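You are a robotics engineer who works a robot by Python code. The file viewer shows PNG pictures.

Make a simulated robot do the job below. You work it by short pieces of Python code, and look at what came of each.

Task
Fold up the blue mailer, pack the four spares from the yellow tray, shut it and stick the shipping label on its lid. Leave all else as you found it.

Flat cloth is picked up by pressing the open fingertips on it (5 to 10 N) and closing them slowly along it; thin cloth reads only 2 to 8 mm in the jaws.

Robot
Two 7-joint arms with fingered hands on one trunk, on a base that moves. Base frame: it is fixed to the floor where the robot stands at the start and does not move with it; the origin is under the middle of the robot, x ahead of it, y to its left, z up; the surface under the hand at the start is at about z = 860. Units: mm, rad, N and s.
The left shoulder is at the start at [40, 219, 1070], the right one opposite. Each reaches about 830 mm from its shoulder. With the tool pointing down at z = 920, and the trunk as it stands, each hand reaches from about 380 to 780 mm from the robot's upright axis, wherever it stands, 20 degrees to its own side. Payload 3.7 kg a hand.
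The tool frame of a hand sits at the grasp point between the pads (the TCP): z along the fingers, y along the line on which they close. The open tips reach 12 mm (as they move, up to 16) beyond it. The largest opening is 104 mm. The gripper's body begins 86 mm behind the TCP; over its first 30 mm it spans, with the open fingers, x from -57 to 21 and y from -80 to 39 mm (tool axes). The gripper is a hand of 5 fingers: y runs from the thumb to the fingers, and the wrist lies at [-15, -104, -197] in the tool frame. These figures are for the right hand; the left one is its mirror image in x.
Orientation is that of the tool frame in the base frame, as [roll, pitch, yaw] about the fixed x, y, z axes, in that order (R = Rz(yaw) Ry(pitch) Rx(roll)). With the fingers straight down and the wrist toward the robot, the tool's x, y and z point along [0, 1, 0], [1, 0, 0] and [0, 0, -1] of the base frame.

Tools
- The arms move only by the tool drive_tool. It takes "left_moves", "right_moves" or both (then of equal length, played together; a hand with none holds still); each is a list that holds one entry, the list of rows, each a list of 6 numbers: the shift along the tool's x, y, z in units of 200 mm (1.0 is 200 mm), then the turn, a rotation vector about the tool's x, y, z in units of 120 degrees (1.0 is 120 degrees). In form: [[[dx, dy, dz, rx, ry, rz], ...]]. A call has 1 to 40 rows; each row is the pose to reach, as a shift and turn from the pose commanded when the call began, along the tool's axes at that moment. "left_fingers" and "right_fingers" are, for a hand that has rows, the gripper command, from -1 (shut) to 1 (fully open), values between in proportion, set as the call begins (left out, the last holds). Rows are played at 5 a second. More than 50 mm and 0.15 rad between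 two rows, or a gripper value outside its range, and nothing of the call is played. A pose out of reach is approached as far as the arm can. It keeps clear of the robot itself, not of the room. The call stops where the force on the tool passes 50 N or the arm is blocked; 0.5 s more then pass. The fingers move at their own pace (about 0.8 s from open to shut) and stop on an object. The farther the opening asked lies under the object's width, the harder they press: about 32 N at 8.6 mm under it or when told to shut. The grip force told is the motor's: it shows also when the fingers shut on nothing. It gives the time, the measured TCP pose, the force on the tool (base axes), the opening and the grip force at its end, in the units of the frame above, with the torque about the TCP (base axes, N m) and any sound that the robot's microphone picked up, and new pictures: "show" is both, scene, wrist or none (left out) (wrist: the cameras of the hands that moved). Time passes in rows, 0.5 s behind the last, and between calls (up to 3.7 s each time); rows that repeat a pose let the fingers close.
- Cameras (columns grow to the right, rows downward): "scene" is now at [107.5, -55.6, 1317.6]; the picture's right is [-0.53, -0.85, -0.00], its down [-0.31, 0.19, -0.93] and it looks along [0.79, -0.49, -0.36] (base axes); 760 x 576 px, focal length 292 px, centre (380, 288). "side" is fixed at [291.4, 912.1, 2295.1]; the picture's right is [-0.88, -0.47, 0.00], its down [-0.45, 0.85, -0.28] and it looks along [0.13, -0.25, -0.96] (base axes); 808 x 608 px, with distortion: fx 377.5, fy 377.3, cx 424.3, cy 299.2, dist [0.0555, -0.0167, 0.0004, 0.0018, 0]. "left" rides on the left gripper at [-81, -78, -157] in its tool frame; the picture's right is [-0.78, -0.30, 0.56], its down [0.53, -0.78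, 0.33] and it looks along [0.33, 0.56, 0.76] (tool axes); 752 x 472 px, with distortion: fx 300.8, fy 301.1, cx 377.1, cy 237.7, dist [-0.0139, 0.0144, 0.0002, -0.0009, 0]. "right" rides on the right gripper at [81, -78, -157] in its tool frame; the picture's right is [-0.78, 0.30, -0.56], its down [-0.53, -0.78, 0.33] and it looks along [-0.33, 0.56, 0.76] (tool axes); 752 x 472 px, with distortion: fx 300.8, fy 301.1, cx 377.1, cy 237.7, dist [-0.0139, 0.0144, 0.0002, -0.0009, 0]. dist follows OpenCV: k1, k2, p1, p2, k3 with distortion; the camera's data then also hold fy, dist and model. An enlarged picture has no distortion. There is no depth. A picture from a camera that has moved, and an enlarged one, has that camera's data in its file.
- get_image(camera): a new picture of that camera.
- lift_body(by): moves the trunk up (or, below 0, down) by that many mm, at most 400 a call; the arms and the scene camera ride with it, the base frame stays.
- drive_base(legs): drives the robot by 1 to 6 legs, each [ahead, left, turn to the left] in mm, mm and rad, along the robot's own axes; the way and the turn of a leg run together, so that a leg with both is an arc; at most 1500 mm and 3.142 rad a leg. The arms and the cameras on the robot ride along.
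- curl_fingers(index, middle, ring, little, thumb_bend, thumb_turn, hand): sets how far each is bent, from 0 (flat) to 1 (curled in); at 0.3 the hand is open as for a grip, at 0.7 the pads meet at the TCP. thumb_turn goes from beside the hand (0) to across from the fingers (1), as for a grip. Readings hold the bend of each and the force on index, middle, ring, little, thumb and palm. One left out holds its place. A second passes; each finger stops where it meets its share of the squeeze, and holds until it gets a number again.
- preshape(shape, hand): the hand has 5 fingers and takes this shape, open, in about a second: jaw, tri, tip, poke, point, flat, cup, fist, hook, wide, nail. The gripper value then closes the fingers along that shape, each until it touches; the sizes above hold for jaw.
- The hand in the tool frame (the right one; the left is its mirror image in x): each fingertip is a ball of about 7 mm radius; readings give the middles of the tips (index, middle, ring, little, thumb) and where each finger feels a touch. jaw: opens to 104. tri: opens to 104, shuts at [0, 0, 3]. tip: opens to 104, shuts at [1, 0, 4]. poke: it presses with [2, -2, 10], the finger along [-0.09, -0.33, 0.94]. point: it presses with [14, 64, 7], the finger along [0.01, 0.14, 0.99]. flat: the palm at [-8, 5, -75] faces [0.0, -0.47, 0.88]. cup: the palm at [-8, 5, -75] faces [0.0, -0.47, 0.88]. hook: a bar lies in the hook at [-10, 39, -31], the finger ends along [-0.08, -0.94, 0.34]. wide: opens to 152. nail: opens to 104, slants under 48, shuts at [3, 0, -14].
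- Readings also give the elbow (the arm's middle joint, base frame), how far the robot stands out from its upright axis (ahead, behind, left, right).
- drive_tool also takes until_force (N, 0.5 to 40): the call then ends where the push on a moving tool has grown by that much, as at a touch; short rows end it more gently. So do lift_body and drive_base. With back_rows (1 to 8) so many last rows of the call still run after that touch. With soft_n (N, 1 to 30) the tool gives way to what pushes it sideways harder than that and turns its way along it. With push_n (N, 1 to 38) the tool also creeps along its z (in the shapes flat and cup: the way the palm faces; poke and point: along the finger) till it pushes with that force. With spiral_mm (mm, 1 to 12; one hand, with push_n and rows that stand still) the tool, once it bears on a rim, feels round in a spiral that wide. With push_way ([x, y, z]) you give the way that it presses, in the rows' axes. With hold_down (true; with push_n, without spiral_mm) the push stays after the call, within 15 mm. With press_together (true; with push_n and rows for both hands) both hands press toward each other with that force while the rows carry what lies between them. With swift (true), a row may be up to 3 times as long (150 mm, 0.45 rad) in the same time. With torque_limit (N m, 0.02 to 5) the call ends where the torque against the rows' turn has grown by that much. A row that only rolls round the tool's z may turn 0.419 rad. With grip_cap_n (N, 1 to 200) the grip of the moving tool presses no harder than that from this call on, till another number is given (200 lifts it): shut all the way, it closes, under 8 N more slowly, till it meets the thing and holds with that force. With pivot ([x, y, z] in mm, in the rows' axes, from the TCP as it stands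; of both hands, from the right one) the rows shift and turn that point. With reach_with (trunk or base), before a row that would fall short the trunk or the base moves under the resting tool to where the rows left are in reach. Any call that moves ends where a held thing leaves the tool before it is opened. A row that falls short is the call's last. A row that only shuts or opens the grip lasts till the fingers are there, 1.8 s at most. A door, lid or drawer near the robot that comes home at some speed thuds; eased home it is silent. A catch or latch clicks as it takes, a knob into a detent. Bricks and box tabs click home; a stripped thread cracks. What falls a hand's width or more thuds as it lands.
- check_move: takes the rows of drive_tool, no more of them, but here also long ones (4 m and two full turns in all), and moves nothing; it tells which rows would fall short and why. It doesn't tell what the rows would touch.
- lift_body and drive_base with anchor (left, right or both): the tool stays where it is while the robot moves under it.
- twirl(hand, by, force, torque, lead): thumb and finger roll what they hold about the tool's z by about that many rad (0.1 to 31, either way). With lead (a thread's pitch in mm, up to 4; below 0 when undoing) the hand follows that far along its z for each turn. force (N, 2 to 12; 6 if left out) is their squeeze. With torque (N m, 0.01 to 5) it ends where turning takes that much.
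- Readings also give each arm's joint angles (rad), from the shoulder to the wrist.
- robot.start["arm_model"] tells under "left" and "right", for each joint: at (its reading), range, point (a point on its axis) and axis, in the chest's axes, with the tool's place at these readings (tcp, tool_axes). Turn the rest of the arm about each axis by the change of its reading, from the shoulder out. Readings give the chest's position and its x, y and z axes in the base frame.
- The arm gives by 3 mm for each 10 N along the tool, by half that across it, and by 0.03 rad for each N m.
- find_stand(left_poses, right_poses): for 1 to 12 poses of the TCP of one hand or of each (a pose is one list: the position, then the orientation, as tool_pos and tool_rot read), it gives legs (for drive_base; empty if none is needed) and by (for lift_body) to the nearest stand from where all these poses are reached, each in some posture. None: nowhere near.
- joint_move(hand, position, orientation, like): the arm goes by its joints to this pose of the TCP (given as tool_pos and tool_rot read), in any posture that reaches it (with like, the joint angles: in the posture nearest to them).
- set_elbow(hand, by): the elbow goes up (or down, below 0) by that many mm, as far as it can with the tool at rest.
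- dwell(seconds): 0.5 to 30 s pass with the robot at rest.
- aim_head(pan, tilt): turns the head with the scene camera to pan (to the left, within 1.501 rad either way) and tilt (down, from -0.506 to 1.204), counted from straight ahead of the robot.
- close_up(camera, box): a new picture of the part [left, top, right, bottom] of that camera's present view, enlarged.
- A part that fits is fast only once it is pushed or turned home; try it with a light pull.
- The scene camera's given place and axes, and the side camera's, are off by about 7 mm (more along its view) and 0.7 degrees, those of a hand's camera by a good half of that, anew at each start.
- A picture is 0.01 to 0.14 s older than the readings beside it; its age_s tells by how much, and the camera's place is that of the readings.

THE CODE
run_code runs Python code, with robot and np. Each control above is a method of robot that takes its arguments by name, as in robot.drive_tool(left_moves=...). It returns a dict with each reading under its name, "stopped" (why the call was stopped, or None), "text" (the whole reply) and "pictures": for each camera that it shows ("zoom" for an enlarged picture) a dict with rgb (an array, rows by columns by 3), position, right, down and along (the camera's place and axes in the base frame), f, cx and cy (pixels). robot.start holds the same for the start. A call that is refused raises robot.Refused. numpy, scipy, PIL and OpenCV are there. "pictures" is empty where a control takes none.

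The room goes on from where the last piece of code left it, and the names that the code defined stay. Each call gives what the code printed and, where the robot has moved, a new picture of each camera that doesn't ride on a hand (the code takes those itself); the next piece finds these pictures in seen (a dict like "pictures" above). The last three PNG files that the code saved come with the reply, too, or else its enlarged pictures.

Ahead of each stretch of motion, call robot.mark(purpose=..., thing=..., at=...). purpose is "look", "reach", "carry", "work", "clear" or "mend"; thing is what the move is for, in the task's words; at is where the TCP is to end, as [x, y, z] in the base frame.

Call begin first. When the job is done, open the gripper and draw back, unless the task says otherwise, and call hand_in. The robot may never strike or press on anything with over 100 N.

Request:
begin()

```text
The code runs in /workdir/runs/start0.
clock: 0.0
left_tool_pos: [523.0, 27.5, 1121.0]
left_tool_rot: [-3.139, -0.001, 1.57]
left_contact_force: [0.5, 0.0, 0.0]
left_ft_torque: [0.04, -0.01, -0.01]
left_gripper_width: 103.5
left_gripper_force: 0.1
left_shape: jaw
left_bend: [0.3, 0.3, 0.3, 0.3, 0.3, 0.97]
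left_finger forces: [0.0, 0.0, 0.1, 0.0, 0.1, 0.1]
left_fingertips: [[-6.0, 57.9, 2.8], [11.1, 59.3, 3.9], [27.1, 60.5, 0.6], [42.8, 57.8, -19.4], [-0.1, -59.6, 2.3]]
left_joint angles: [1.841, 0.246, -1.094, 1.445, 1.141, -1.876, 1.044]
left_elbow: [337.8, 278.7, 1161.0]
right_tool_pos: [425.8, -369.4, 1061.1]
right_tool_rot: [3.141, 0.0, 1.571]
right_contact_force: [1.2, 0.2, -0.4]
right_ft_torque: [-0.01, 0.0, -0.01]
right_gripper_width: 103.8
right_gripper_force: 0.0
right_shape: jaw
right_bend: [0.3, 0.3, 0.3, 0.3, 0.3, 0.97]
right_finger forces: [0.0, 0.1, 0.0, 0.1, 0.1, 0.0]
right_fingertips: [[5.5, 57.4, 2.9], [-10.7, 58.8, 3.8], [-28.2, 58.4, 0.4], [-42.6, 56.7, -19.1], [0.1, -59.2, 1.7]]
right_joint angles: [1.293, 1.227, -0.52, 1.953, -1.773, 1.812, -2.594]
right_elbow: [156.0, -511.1, 1055.8]
trunk travel left (down, up): [-308.0, 164.0]
robot x, y, heading: [-0.5, 0.9, -0.003]
stands out: [598.0, 395.0, 352.0, 591.0]
chest position: [1.2, -2.2, 1069.7]
chest axes: [[1.0, 0.0, -0.0016], [0.0, 1.0, 0.0017], [0.0016, -0.0017, 1.0]]
head pan, tilt: [-0.559, 0.368]
at 0 s; pictures: scene, side
```

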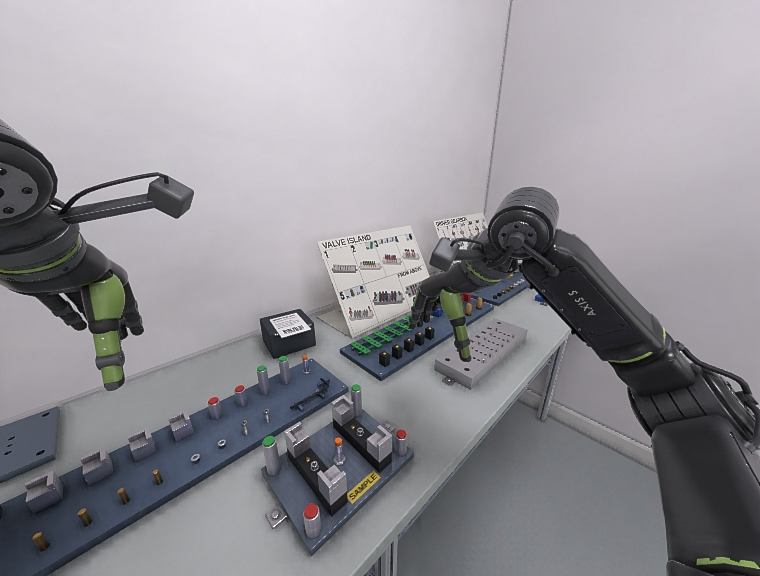

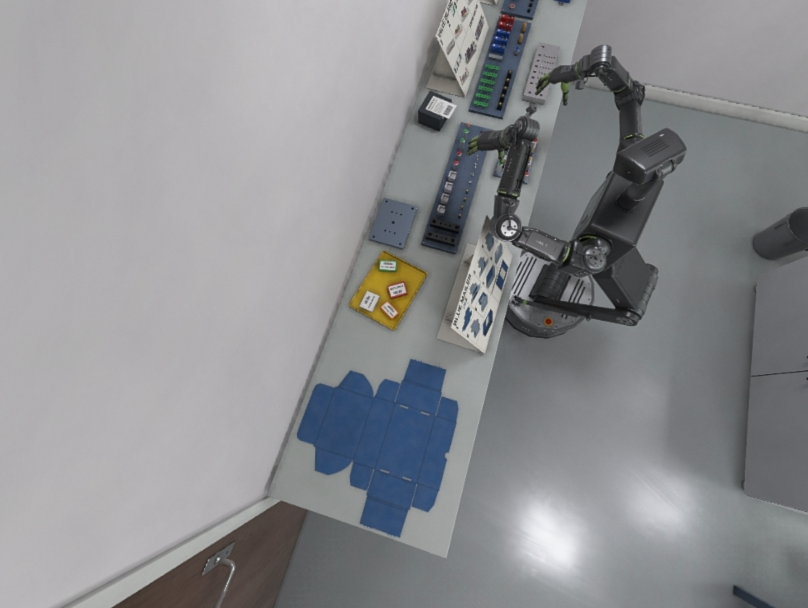

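```python
from PIL import Image
import json
print(robot.start.keys())
print({k:(v if k!='rgb' else v.shape) for k,v in robot.start['pictures']['side'].items()})
print(robot.start['arm_model'])
def cu(cam, box, name):
    r = robot.close_up(camera=cam, box=box)
    p = r['pictures']['zoom']
    Image.fromarray(p['rgb']).save(name)
    return p
z1=cu('side',[280,340,480,560],'z1.png')
z2=cu('side',[420,210,540,370],'z2.png')
z3=cu('side',[330,230,450,350],'z3.png')
print({k:(v if k!='rgb' else v.shape) for k,v in z1.items()})
```

```text
dict_keys(['stopped', 'text', 'clock', 'left_tool_pos', 'left_tool_rot', 'left_contact_force', 'left_ft_torque', 'left_gripper_width', 'left_gripper_force', 'left_shape', 'left_bend', 'left_finger forces', 'left_fingertips', 'left_joint angles', 'left_elbow', 'right_tool_pos', 'right_tool_rot', 'right_contact_force', 'right_ft_torque', 'right_gripper_width', 'right_gripper_force', 'right_shape', 'right_bend', 'right_finger forces', 'right_fingertips', 'right_joint angles', 'right_elbow', 'trunk travel left (down, up)', 'robot x, y, heading', 'stands out', 'chest position', 'chest axes', 'head pan, tilt', 'pictures', 'arm_model'])
{'position': array([ 291.4,  912.1, 2295.1]), 'right': array([-0.8825, -0.4703,  0.    ]), 'down': array([-0.4514,  0.8471, -0.2806]), 'along': array([ 0.132 , -0.2477, -0.9598]), 'f': 377.5, 'cx': 424.3, 'cy': 299.2, 'fy': 377.3, 'dist': array([ 0.0555, -0.0167,  0.0004,  0.0018,  0.    ]), 'model': 'radial', 'age_s': 0.107, 'rgb': (608, 808, 3)}
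{'left': {'at': [1.84132, 0.24557, -1.09362, 1.44426, 1.14197, -1.87536, 1.04388], 'range': [[-1.15192, 2.96706], [-0.40143, 2.56563], [-2.56563, 2.56563], [0.03491, 2.51327], [-2.86234, 2.86234], [-2.00713, 2.00713], [-3.00197, 3.00197]], 'point': [[38.3, 152.4, 0.4], [38.3, 220.9, 0.3], [127.2, 244.1, 25.1], [336.3, 281.0, 92.9], [373.5, 210.8, 146.5], [413.7, 46.9, 252.2], [446.9, 46.8, 208.3]], 'axis': [[0.0, -1.0, 0.0017], [-0.2687, 0.0016, 0.9632], [-0.9343, -0.2435, -0.2603], [0.3463, -0.4469, -0.8249], [-0.2017, 0.8232, -0.5307], [-0.6892, -0.5043, -0.5203], [-0.6034, 0.0019, 0.7975]], 'slides': [False, False, False, False, False, False, False], 'tcp': [518.5, 31.4, 55.2], 'tool_axes': [[-0.0002, 1.0, -0.0026], [1.0, 0.0002, 0.002], [0.002, -0.0026, -1.0]]}, 'right': {'at': [1.29311, 1.22662, -0.52028, 1.9525, -1.77378, 1.81218, -2.59338], 'range': [[-1.15192, 2.96706], [-0.40143, 2.56563], [-2.56563, 2.56563], [0.03491, 2.51327], [-2.86234, 2.86234], [-2.00713, 2.00713], [-3.00197, 3.00197]], 'point': [[38.3, -148.8, 0.9], [38.3, -217.4, 1.0], [69.2, -306.9, -7.6], [155.0, -512.6, -13.5], [214.5, -481.3, 54.7], [317.3, -380.2, 192.0], [350.6, -380.4, 148.2]], 'axis': [[0.0, -1.0, 0.0017], [-0.2726, -0.0016, -0.9621], [0.3247, -0.9415, -0.0904], [-0.6503, -0.2916, 0.7015], [0.5165, 0.5075, 0.6897], [-0.4146, 0.853, -0.3171], [0.6041, -0.0027, -0.7969]], 'slides': [False, False, False, False, False, False, False], 'tcp': [422.3, -365.9, -5.0], 'tool_axes': [[0.0008, 1.0, -0.0027], [1.0, -0.0008, 0.0028], [0.0028, -0.0027, -1.0]]}}
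{'position': array([ 291.4,  912.1, 2295.1]), 'right': array([-0.8825, -0.4703,  0.    ]), 'down': array([-0.4514,  0.8471, -0.2806]), 'along': array([ 0.132 , -0.2477, -0.9598]), 'f': 1071.8, 'cx': 528.6, 'cy': -115.2, 'age_s': 0.107, 'rgb': (609, 808, 3)}
at 0 s; pictures: z1.png, z2.png, z3.png
```

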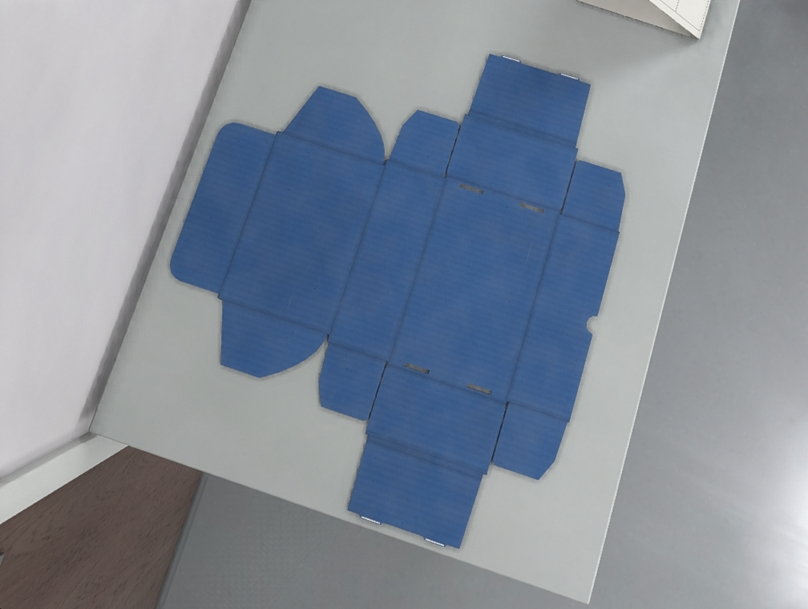

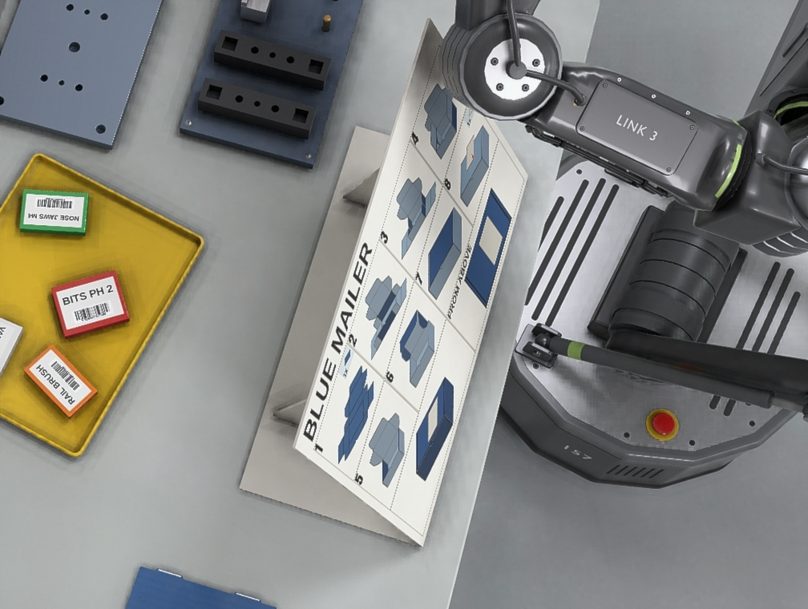

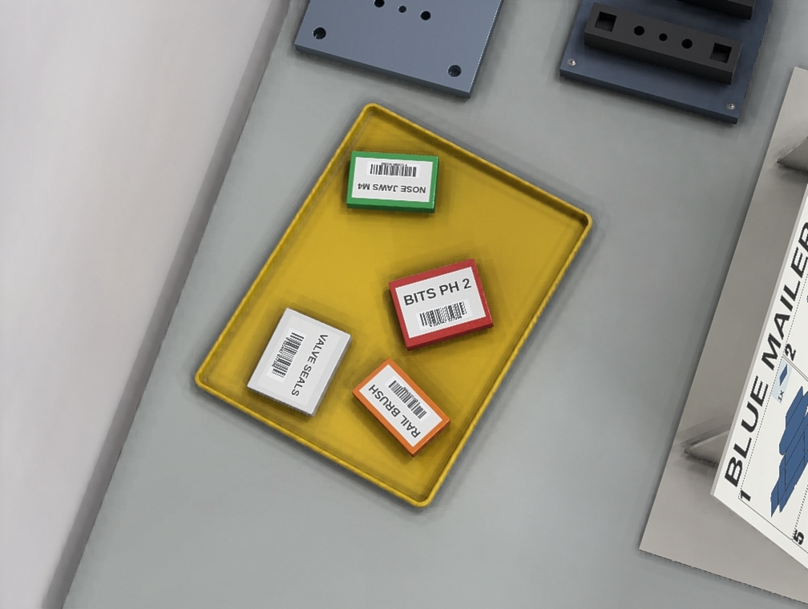

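```python
import cv2
z2=cu('side',[440,215,530,360],'z2.png')
z4=cu('scene',[245,295,335,365],'z4.png')
z5=cu('side',[400,80,470,140],'z5.png')
```

```text
at 0 s; pictures: z2.png, z4.png, z5.png
```

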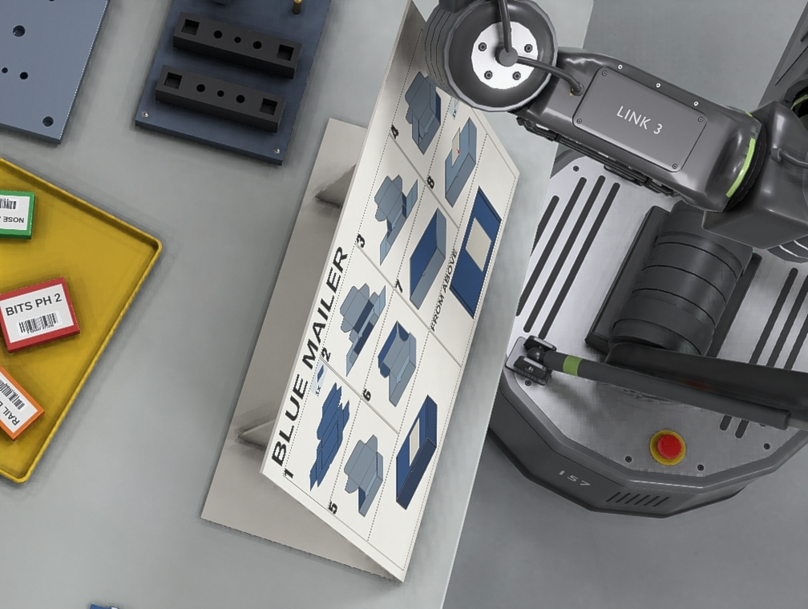

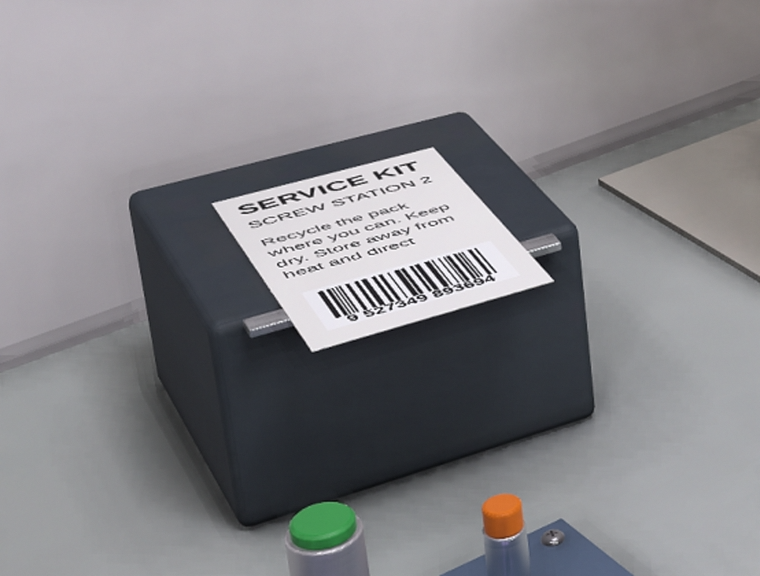

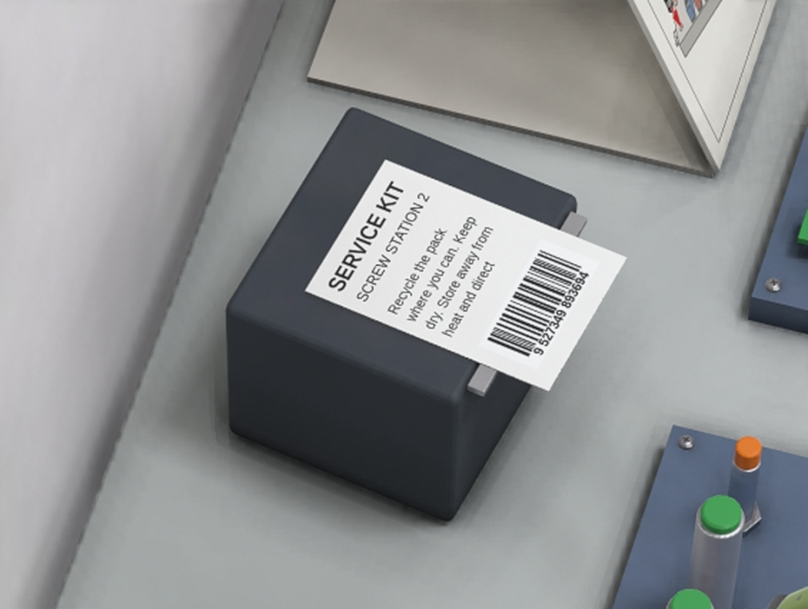

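```python
from scipy.spatial.transform import Rotation as Rot
np.set_printoptions(precision=1, suppress=True, linewidth=160)
def camR(p):
    return np.array([p['right'],p['down'],p['along']],float)
def ray(p,u,v):
    fx=p['f']; fy=p.get('fy',fx)
    if 'dist' in p and p['dist'] is not None:
        K=np.array([[fx,0,p['cx']],[0,fy,p['cy']],[0,0,1.]])
        xy=cv2.undistortPoints(np.array([[[u,v]]],float),K,np.array(p['dist'],float))[0,0]
    else:
        xy=np.array([(u-p['cx'])/fx,(v-p['cy'])/fy])
    d=camR(p).T@np.array([xy[0],xy[1],1.])
    return np.array(p['position'],float), d/np.linalg.norm(d)
def onz(p,u,v,z=860.):
    o,d=ray(p,u,v); return o+d*(z-o[2])/d[2]
def proj(p,X):
    X=np.atleast_2d(np.array(X,float))
    c=(X-np.array(p['position']))@camR(p).T
    x=c[:,0]/c[:,2]; y=c[:,1]/c[:,2]
    if 'dist' in p and p['dist'] is not None:
        k1,k2,p1,p2,k3=p['dist']
        r2=x*x+y*y; f=1+k1*r2+k2*r2**2+k3*r2**3
        x,y=x*f+2*p1*x*y+p2*(r2+2*x*x), y*f+p1*(r2+2*y*y)+2*p2*x*y
    uv=np.stack([p['f']*x+p['cx'],p.get('fy',p['f'])*y+p['cy']],1)
    uv[c[:,2]<=0]=-1e4
    return uv
def tri(obs):
    A=np.zeros((3,3));b=np.zeros(3); rs=[]
    for p,u,v in obs:
        o,d=ray(p,u,v); M=np.eye(3)-np.outer(d,d); A+=M;b+=M@o; rs.append((o,M))
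    X=np.linalg.solve(A,b)
    return X,[round(float(np.linalg.norm(M@(X-o))),1) for o,M in rs]
def ortho(p,x0,x1,y0,y1,z=860.,s=1.5,grid=50,name=None):
    # image: up = +x, left = +y
    W=int((y1-y0)*s);H=int((x1-x0)*s)
    ys=y1-(np.arange(W))/s; xs=x1-(np.arange(H))/s
    Y,X=np.meshgrid(ys,xs)
    uv=proj(p,np.stack([X.ravel(),Y.ravel(),np.full(X.size,z)],1)).astype(np.float32)
    im=cv2.remap(p['rgb'],uv[:,0].reshape(H,W),uv[:,1].reshape(H,W),cv2.INTER_CUBIC)
    im=np.ascontiguousarray(im)
    if grid:
        for x in range(int(np.ceil(x0/grid))*grid,int(x1)+1,grid):
            r=int(round((x1-x)*s)); cv2.line(im,(0,r),(12,r),(255,0,0),1); cv2.putText(im,str(x),(14,r+4),0,0.4,(255,0,0),1)
            for y in range(int(np.ceil(y0/grid))*grid,int(y1)+1,grid):
                c=int(round((y1-y)*s)); cv2.drawMarker(im,(c,r),(255,60,60),cv2.MARKER_CROSS,5,1)
        for y in range(int(np.ceil(y0/grid))*grid,int(y1)+1,grid):
            c=int(round((y1-y)*s)); cv2.line(im,(c,0),(c,12),(255,0,0),1); cv2.putText(im,str(y),(c-14,24),0,0.4,(255,0,0),1)
    if name: Image.fromarray(im).save(name)
    return im
side0=robot.start['pictures']['side']; scene0=robot.start['pictures']['scene']
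ortho(side0,150,1050,-800,1450,s=0.7,grid=100,name='o1.png')
ortho(z1,250,1000,620,1400,s=1.4,name='o2.png')
# label corner triangulation
for a,b in [((212,202),(305,291)),((433,148),(386,160)),((554,282),(627,258)),((312,351),(549,390))]:
    print(tri([(z4,*a),(z5,*b)]))
print(tri([(z4,245,527),(z5,450,520)]))
```

```text
(array([ 869. , -179.7,  953.9]), [4.6, 4.6])
(array([ 870.8, -254.3,  953.7]), [4.8, 4.8])
(array([ 759.9, -258.1,  952.4]), [4.8, 4.8])
(array([ 757.8, -183.4,  952.8]), [5.0, 5.0])
(array([ 789.2, -162.4,  881.1]), [5.4, 5.4])
at 0 s; pictures: o1.png, o2.png
```

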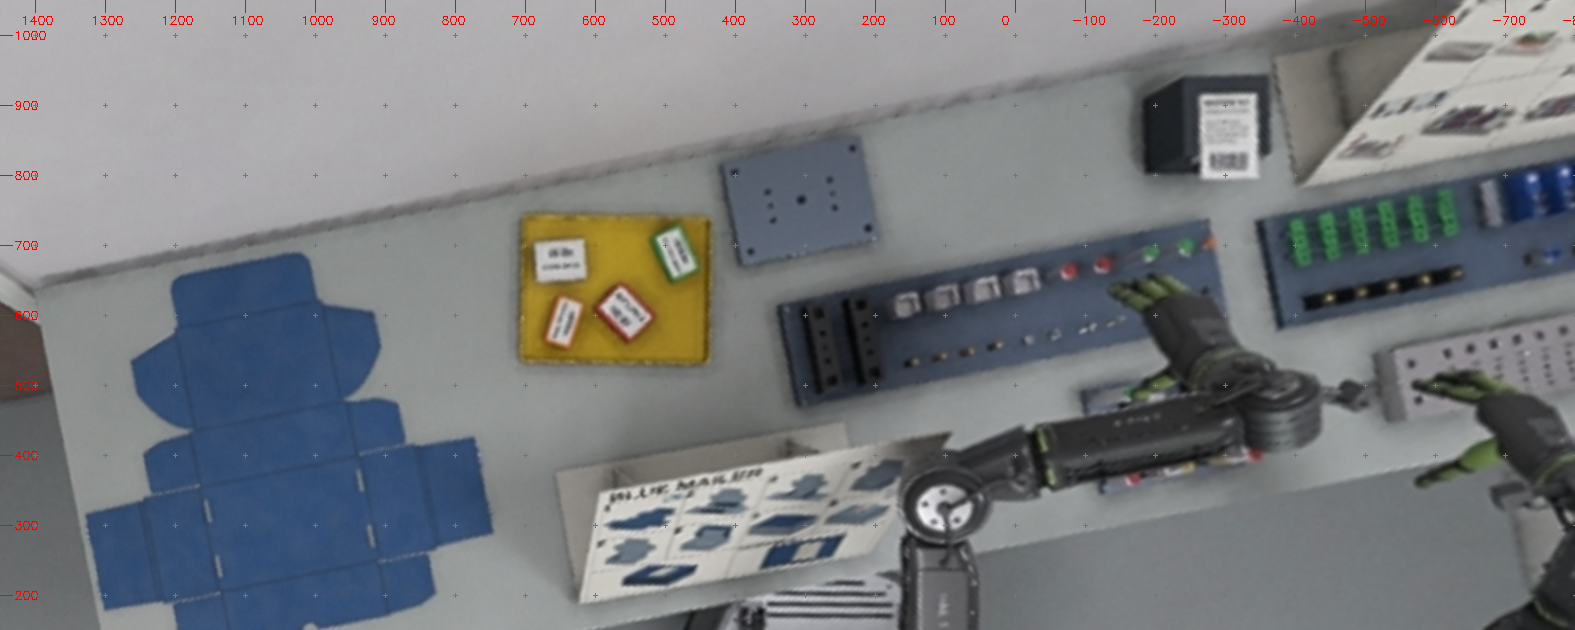

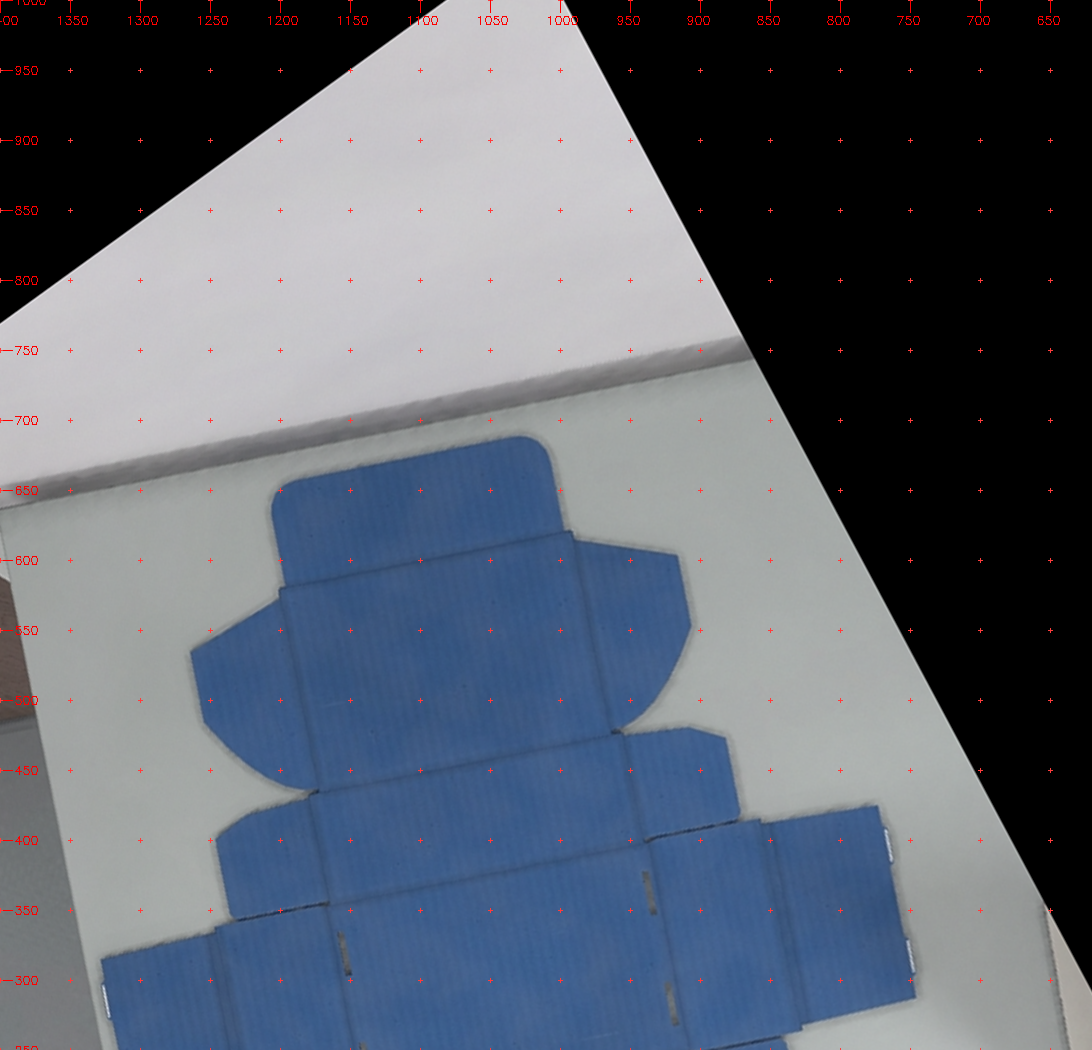

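```python
# card corners in z2
c2=np.array([[262,472],[420,-25],[520,171],[402,581]],float)
def pix2full(p,uv):
    return np.array([proj(side0, ray(p,u,v)[0]+ray(p,u,v)[1]*1000)[0] for u,v in uv])
print(pix2full(z2,c2))
za=cu('side',[440,280,520,355],'za.png')
zb=cu('side',[455,225,535,300],'zb.png')
def rect(p,pref,corn,W=1400,H=900):
    Hm=cv2.getPerspectiveTransform(np.array([[0,0],[W,0],[W,H],[0,H]],np.float32),corn.astype(np.float32))
    gx,gy=np.meshgrid(np.arange(W),np.arange(H))
    q=Hm@np.stack([gx.ravel(),gy.ravel(),np.ones(gx.size)]); q=q[:2]/q[2]
    x=(q[0]-pref['cx'])/pref['f']; y=(q[1]-pref['cy'])/pref['f']
    u=(x*p['f']+p['cx']).reshape(H,W).astype(np.float32); v=(y*p['f']+p['cy']).reshape(H,W).astype(np.float32)
    return cv2.remap(p['rgb'],u,v,cv2.INTER_CUBIC)
a=rect(za,z2,c2); b=rect(zb,z2,c2)
im=np.where((a.sum(2)>0)[...,None],a,b)
Image.fromarray(im).save('card.png')
```

```text
[[451.  327.3]
 [488.9 208.8]
 [512.7 255.6]
 [484.4 353.3]]
at 0 s; pictures: za.png, zb.png, card.png
```

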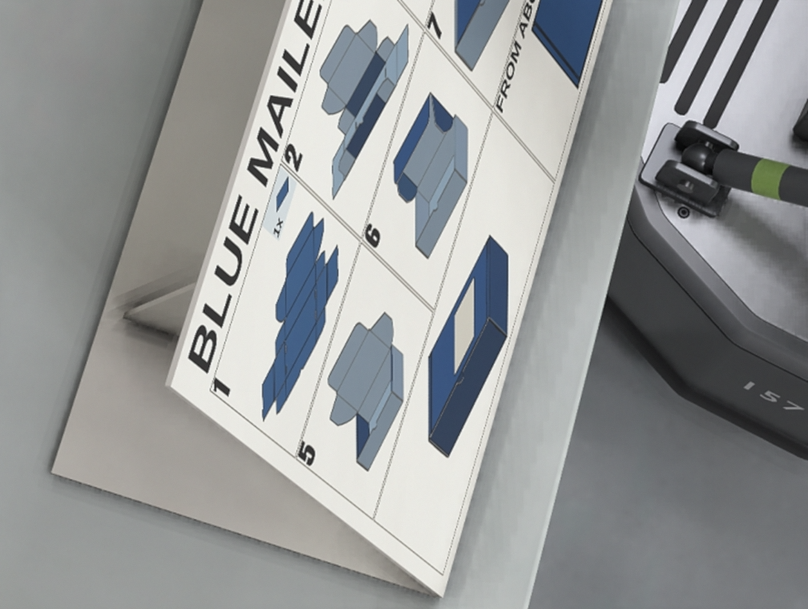

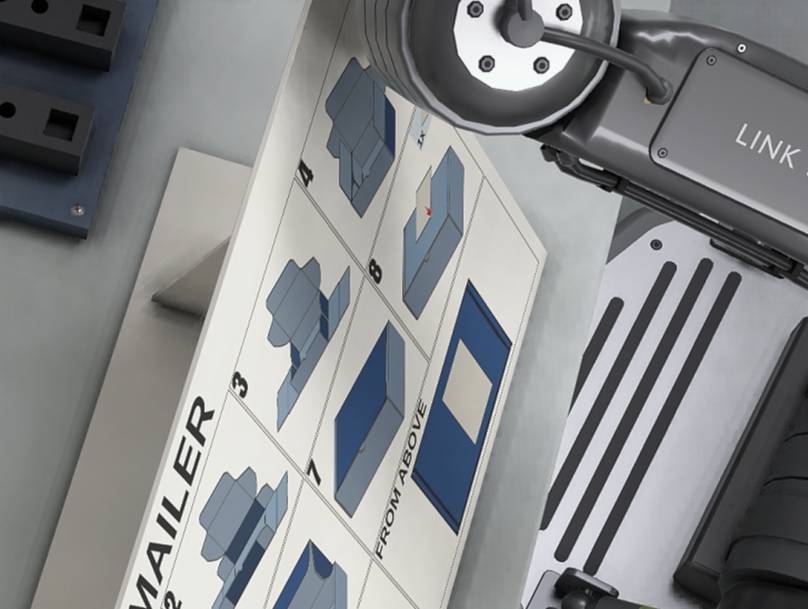

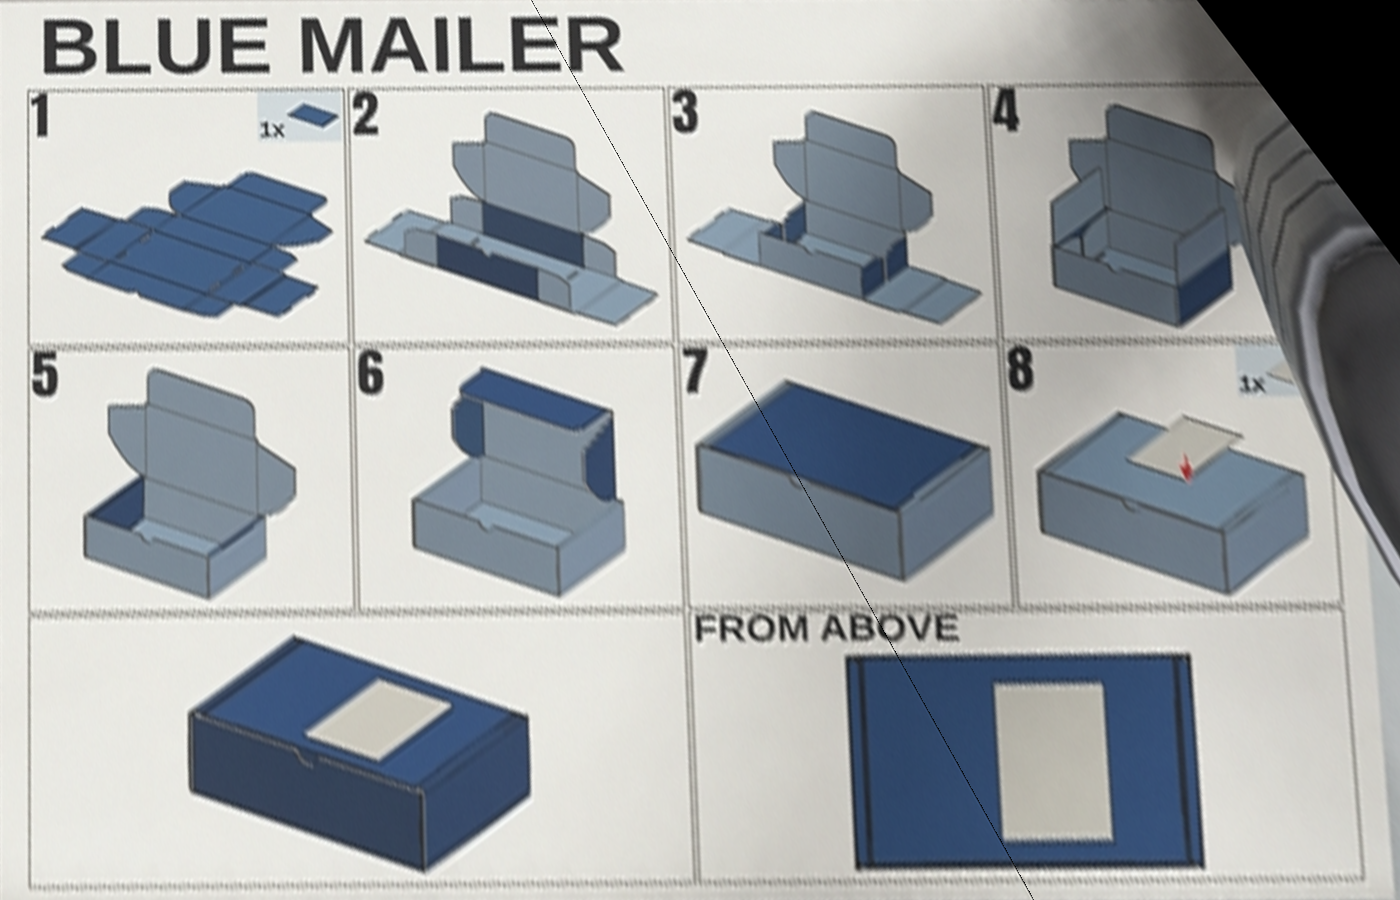

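```python
th=np.radians(11.2); U=np.array([np.cos(th),np.sin(th),0]); V=np.array([-np.sin(th),np.cos(th),0])
bl=onz(z2,402,581); br=onz(z2,520,171); print('card bottom',bl,br, np.degrees(np.arctan2(-(bl-br)[0],(bl-br)[1])), np.linalg.norm(bl-br))
back=onz(z2,202,518); print('card base back',back)
e=(bl-br)/np.linalg.norm(bl-br)
o,d=ray(z2,262,472); t=((bl-o)@e)/(d@e); print('card top-left',o+t*d)
for n,uv in dict(cab1=(744,489),cab2=(757,285),bin=(760,250),blue=(735,590),baseL=(540,338),door=(275,600)).items(): print(n,onz(side0,*uv,z=0))
for n,uv in dict(tFL=(446,557),tBL=(270,497),tF2=(585,10)).items(): print(n,onz(side0,*uv))
h1=cu('side',[455,40,615,170],'h1.png')
h2=cu('scene',[0,230,200,400],'h2.png')
h3=cu('scene',[390,230,540,380],'h3.png')
```

```text
card bottom [187.1 623.5 860. ] [257.8 208.8 860. ] 9.670189202124421 420.687446320583
card base back [373.1 657.4 860. ]
card top-left [ 335.   648.7 1108.8]
cab1 [-1392.6   450.2     0. ]
cab2 [-1164.1  -728.7     0. ]
bin [-1118.6  -969.9     0. ]
blue [-1466.9   926.2     0. ]
baseL [-132.6  205.5    0. ]
door [ 530.8 2058.8    0. ]
tFL [  18.  1277.7  860. ]
tBL [ 622.1 1401.7  860. ]
tF2 [  491.  -1132.3   860. ]
at 0 s; pictures: h1.png, h2.png, h3.png
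```

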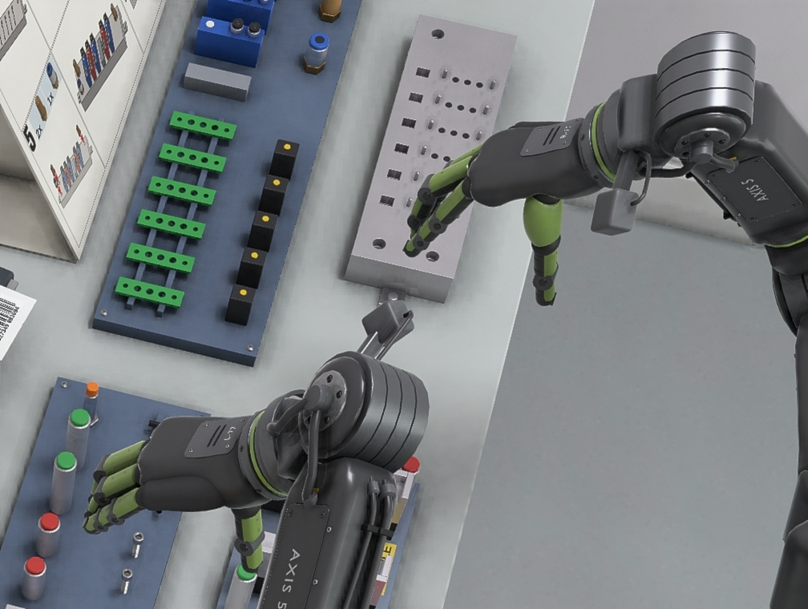

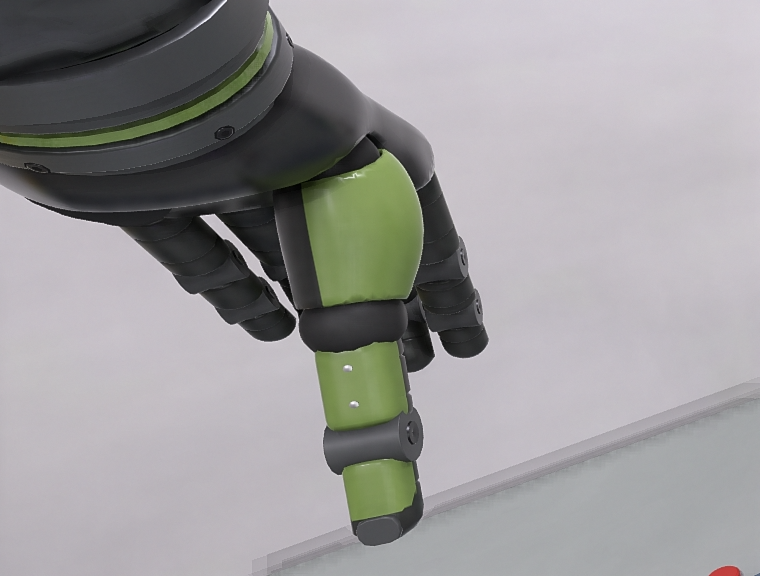

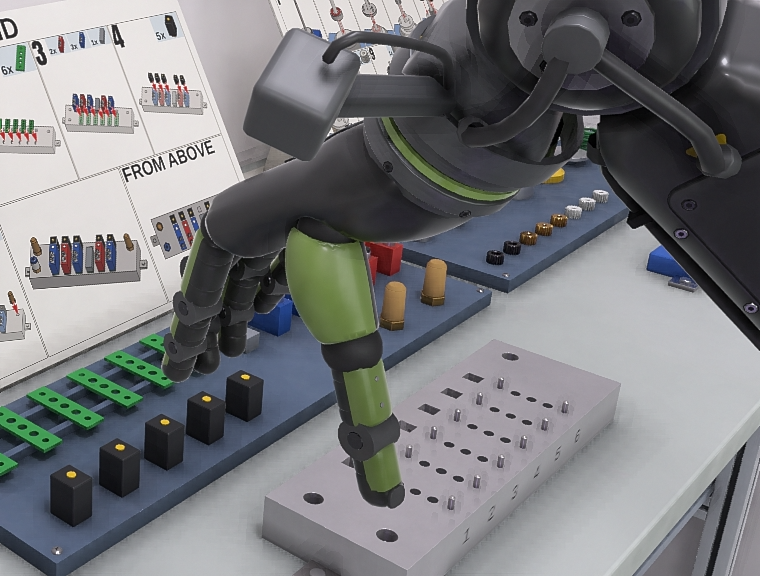

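```python
def gi(cam,name=None):
    r=robot.get_image(camera=cam); p=r['pictures'][cam]
    if name: Image.fromarray(p['rgb']).save(name)
    return p
L0=gi('left','l.png'); R0=gi('right','r.png')
zz=cu('side',[350,450,470,545],'zz.png')
```

```text
at 0 s; pictures: l.png, r.png, zz.png
```

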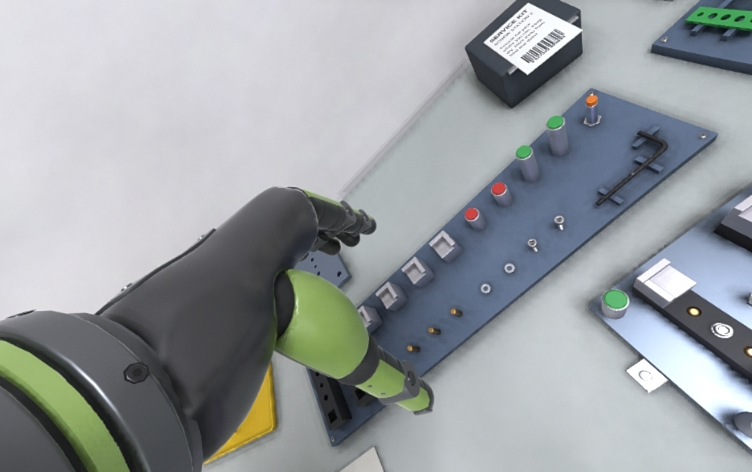

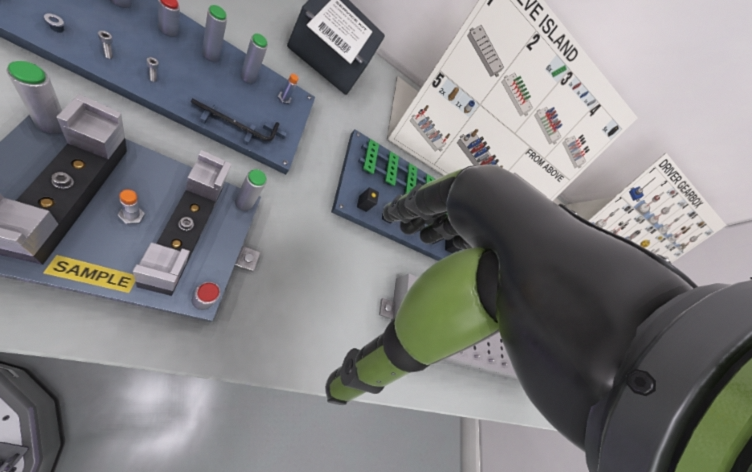

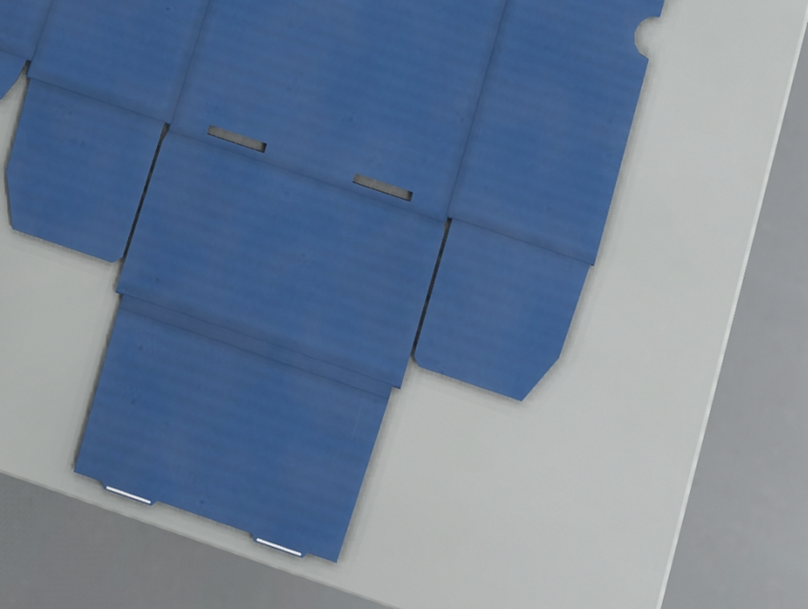

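```python
def brief(r,hands=('left','right')):
    print('t',r['clock'],'stopped:',r['stopped'],'| base',r.get('robot x, y, heading'),'chest',r.get('chest position'))
    for h in hands:
        print(' ',h,r[h+'_tool_pos'],r[h+'_tool_rot'],'F',r[h+'_contact_force'],'w',r[h+'_gripper_width'],'elbow',r[h+'_elbow'],'ff',r[h+'_finger forces'])
robot.mark(purpose='reach',thing='blue mailer',at=[290,1035,1260])
r=robot.lift_body(by=140); brief(r)
r=robot.drive_base(legs=[[-45,-4,0.198],[0,958,0]]); brief(r)
r=robot.aim_head(pan=0,tilt=0.92); print(r['text'])
```

```text
t 2.2 stopped: None | base [-0.5, 0.9, -0.003] chest [2.6, -1.5, 1209.2]
  left [523.2, 26.8, 1262.6] [-3.139, -0.003, 1.57] F [0.2, -0.1, -0.1] w 103.5 elbow [337.3, 279.1, 1303.0] ff [0.1, 0.1, 0.0, 0.0, 0.0, 0.0]
  right [426.2, -369.5, 1202.0] [-3.14, -0.002, 1.569] F [-0.1, 0.2, -0.1] w 103.8 elbow [153.7, -514.1, 1194.8] ff [0.0, 0.1, 0.0, 0.0, 0.0, 0.0]
t 8.1 stopped: None | base [-224.0, 919.5, 0.184] chest [-221.6, 913.9, 1209.0]
  left [283.0, 1038.7, 1263.4] [-3.14, -0.002, 1.757] F [-0.4, -0.2, 0.4] w 103.5 elbow [56.4, 1254.3, 1303.6] ff [0.0, 0.0, 0.0, 0.1, 0.0, 0.0]
  right [261.4, 632.1, 1201.3] [-3.14, -0.004, 1.756] F [-0.7, -0.6, 0.1] w 103.8 elbow [21.9, 442.5, 1195.1] ff [0.0, 0.0, 0.0, 0.0, 0.0, 0.1]
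clock: 9.5
left_tool_pos: [283.4, 1040.1, 1262.8]
left_tool_rot: [-3.14, 0.0, 1.757]
left_contact_force: [-0.3, -0.4, 0.0]
left_ft_torque: [-0.04, 0.0, 0.05]
left_gripper_width: 103.5
left_gripper_force: 0.0
left_shape: jaw
left_bend: [0.3, 0.3, 0.3, 0.3, 0.3, 0.97]
left_finger forces: [0.0, 0.0, 0.0, 0.1, 0.0, 0.0]
left_fingertips: [[-6.0, 57.9, 2.8], [11.1, 59.3, 3.9], [27.1, 60.5, 0.6], [42.8, 57.8, -19.4], [-0.1, -59.6, 2.3]]
left_joint angles: [1.847, 0.244, -1.094, 1.442, 1.145, -1.878, 1.044]
left_elbow: [56.4, 1254.3, 1303.6]
right_tool_pos: [262.9, 632.3, 1201.6]
right_tool_rot: [-3.14, -0.002, 1.756]
right_contact_force: [0.3, 0.5, -0.2]
right_ft_torque: [0.0, 0.0, -0.02]
right_gripper_width: 103.8
right_gripper_force: 0.1
right_shape: jaw
right_bend: [0.3, 0.3, 0.3, 0.3, 0.3, 0.97]
right_finger forces: [0.0, 0.0, 0.0, 0.0, 0.0, 0.0]
right_fingertips: [[5.5, 57.4, 2.9], [-10.7, 58.8, 3.8], [-28.2, 58.4, 0.4], [-42.6, 56.7, -19.1], [0.1, -59.2, 1.7]]
right_joint angles: [1.307, 1.232, -0.532, 1.95, -1.766, 1.81, -2.594]
right_elbow: [27.6, 441.8, 1194.2]
trunk travel left (down, up): [-446.0, 25.0]
robot x, y, heading: [-224.1, 919.6, 0.184]
stands out: [599.0, 309.0, 351.0, 592.0]
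chest position: [-221.4, 916.9, 1209.3]
chest axes: [[0.9827, 0.1854, -0.0023], [-0.1854, 0.9827, 0.0018], [0.0026, -0.0013, 1.0]]
head pan, tilt: [0.0, 0.922]
at 9 s; pictures: scene, side
```

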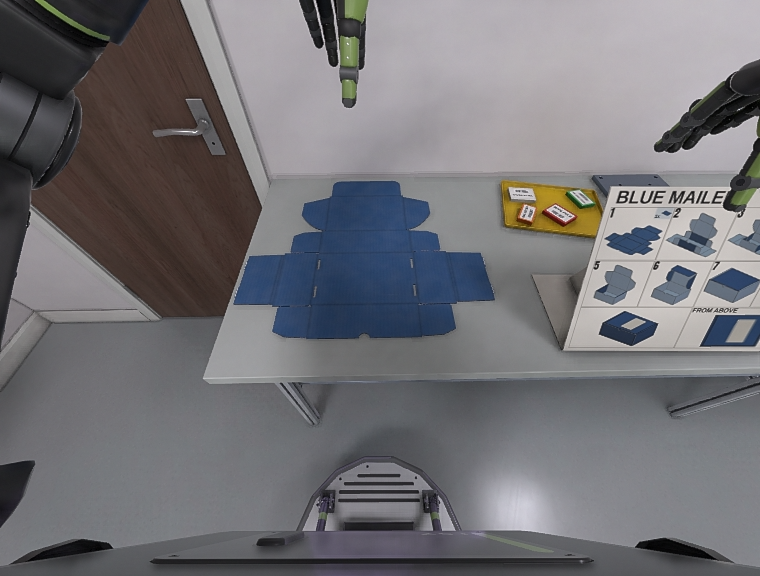

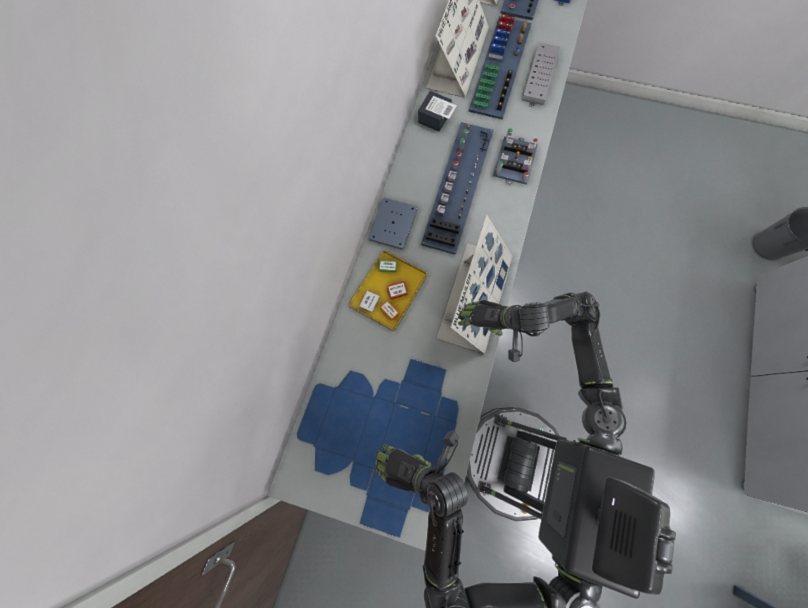

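```python
last=r
S1=seen['scene']; print({k:v for k,v in S1.items() if k!='rgb'})
sA=cu('scene',[225,160,505,360],'sA.png')
sB=cu('scene',[225,245,351,341],'sB.png')
sC=cu('scene',[380,245,506,341],'sC.png')
```

```text
{'position': array([-123.5,  934.6, 1405.5]), 'right': array([ 0.2, -1. , -0. ]), 'down': array([-0.8, -0.1, -0.6]), 'along': array([ 0.6,  0.1, -0.8]), 'f': 291.5, 'cx': 380.0, 'cy': 288.0, 'age_s': 0.029}
at 9 s; pictures: sA.png, sB.png, sC.png
```

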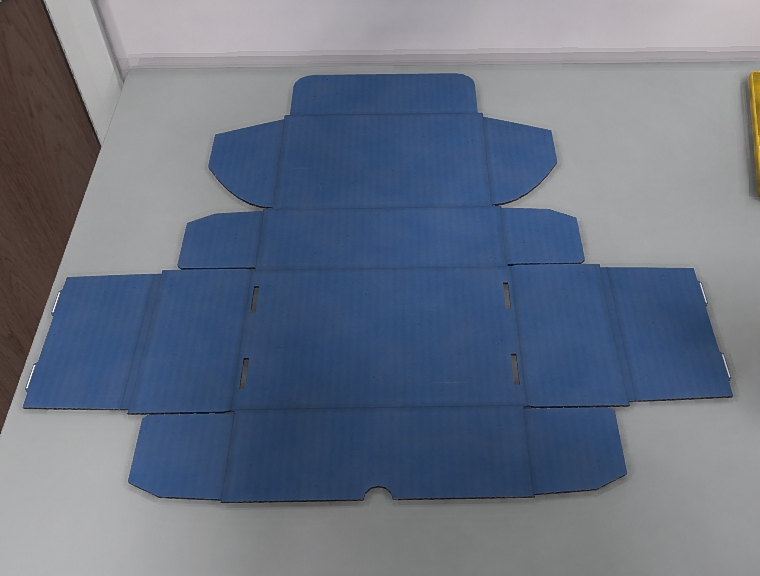

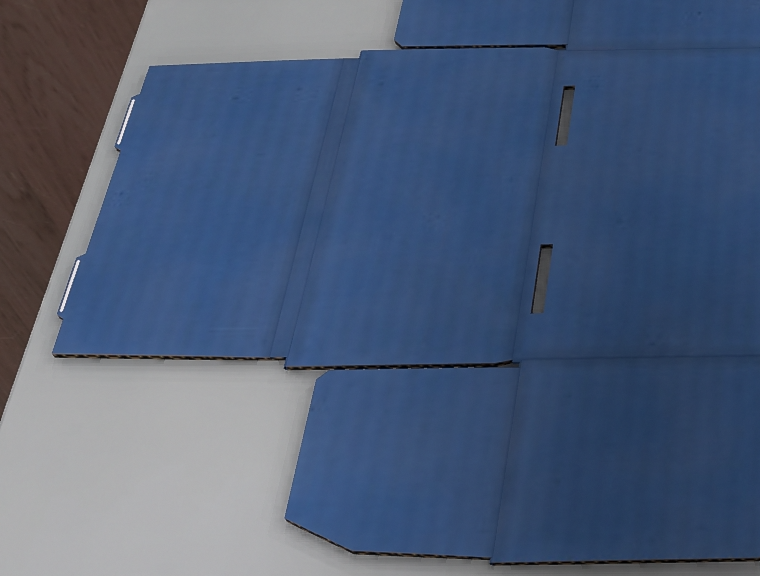

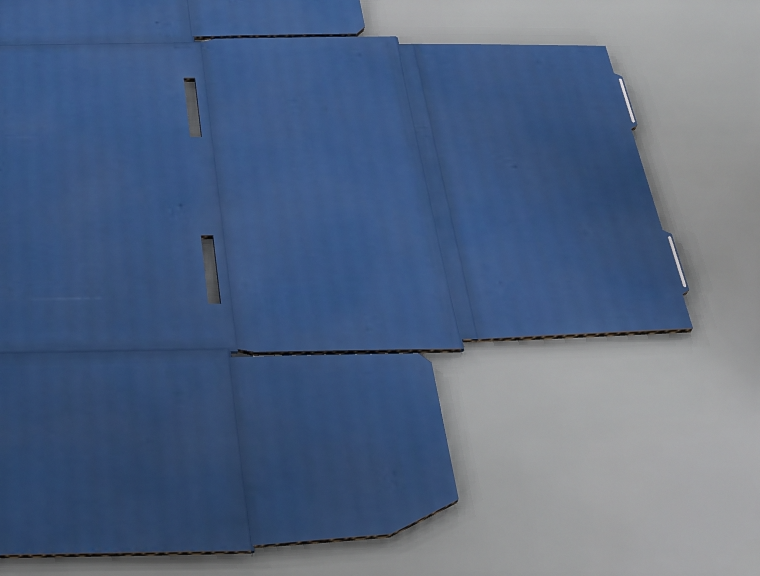

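```python
sD=cu('scene',[290,165,440,265],'sD.png')
sE=cu('scene',[585,190,760,320],'sE.png')
sF=cu('scene',[490,160,616,256],'sF.png')
```

```text
at 9 s; pictures: sD.png, sE.png, sF.png
```

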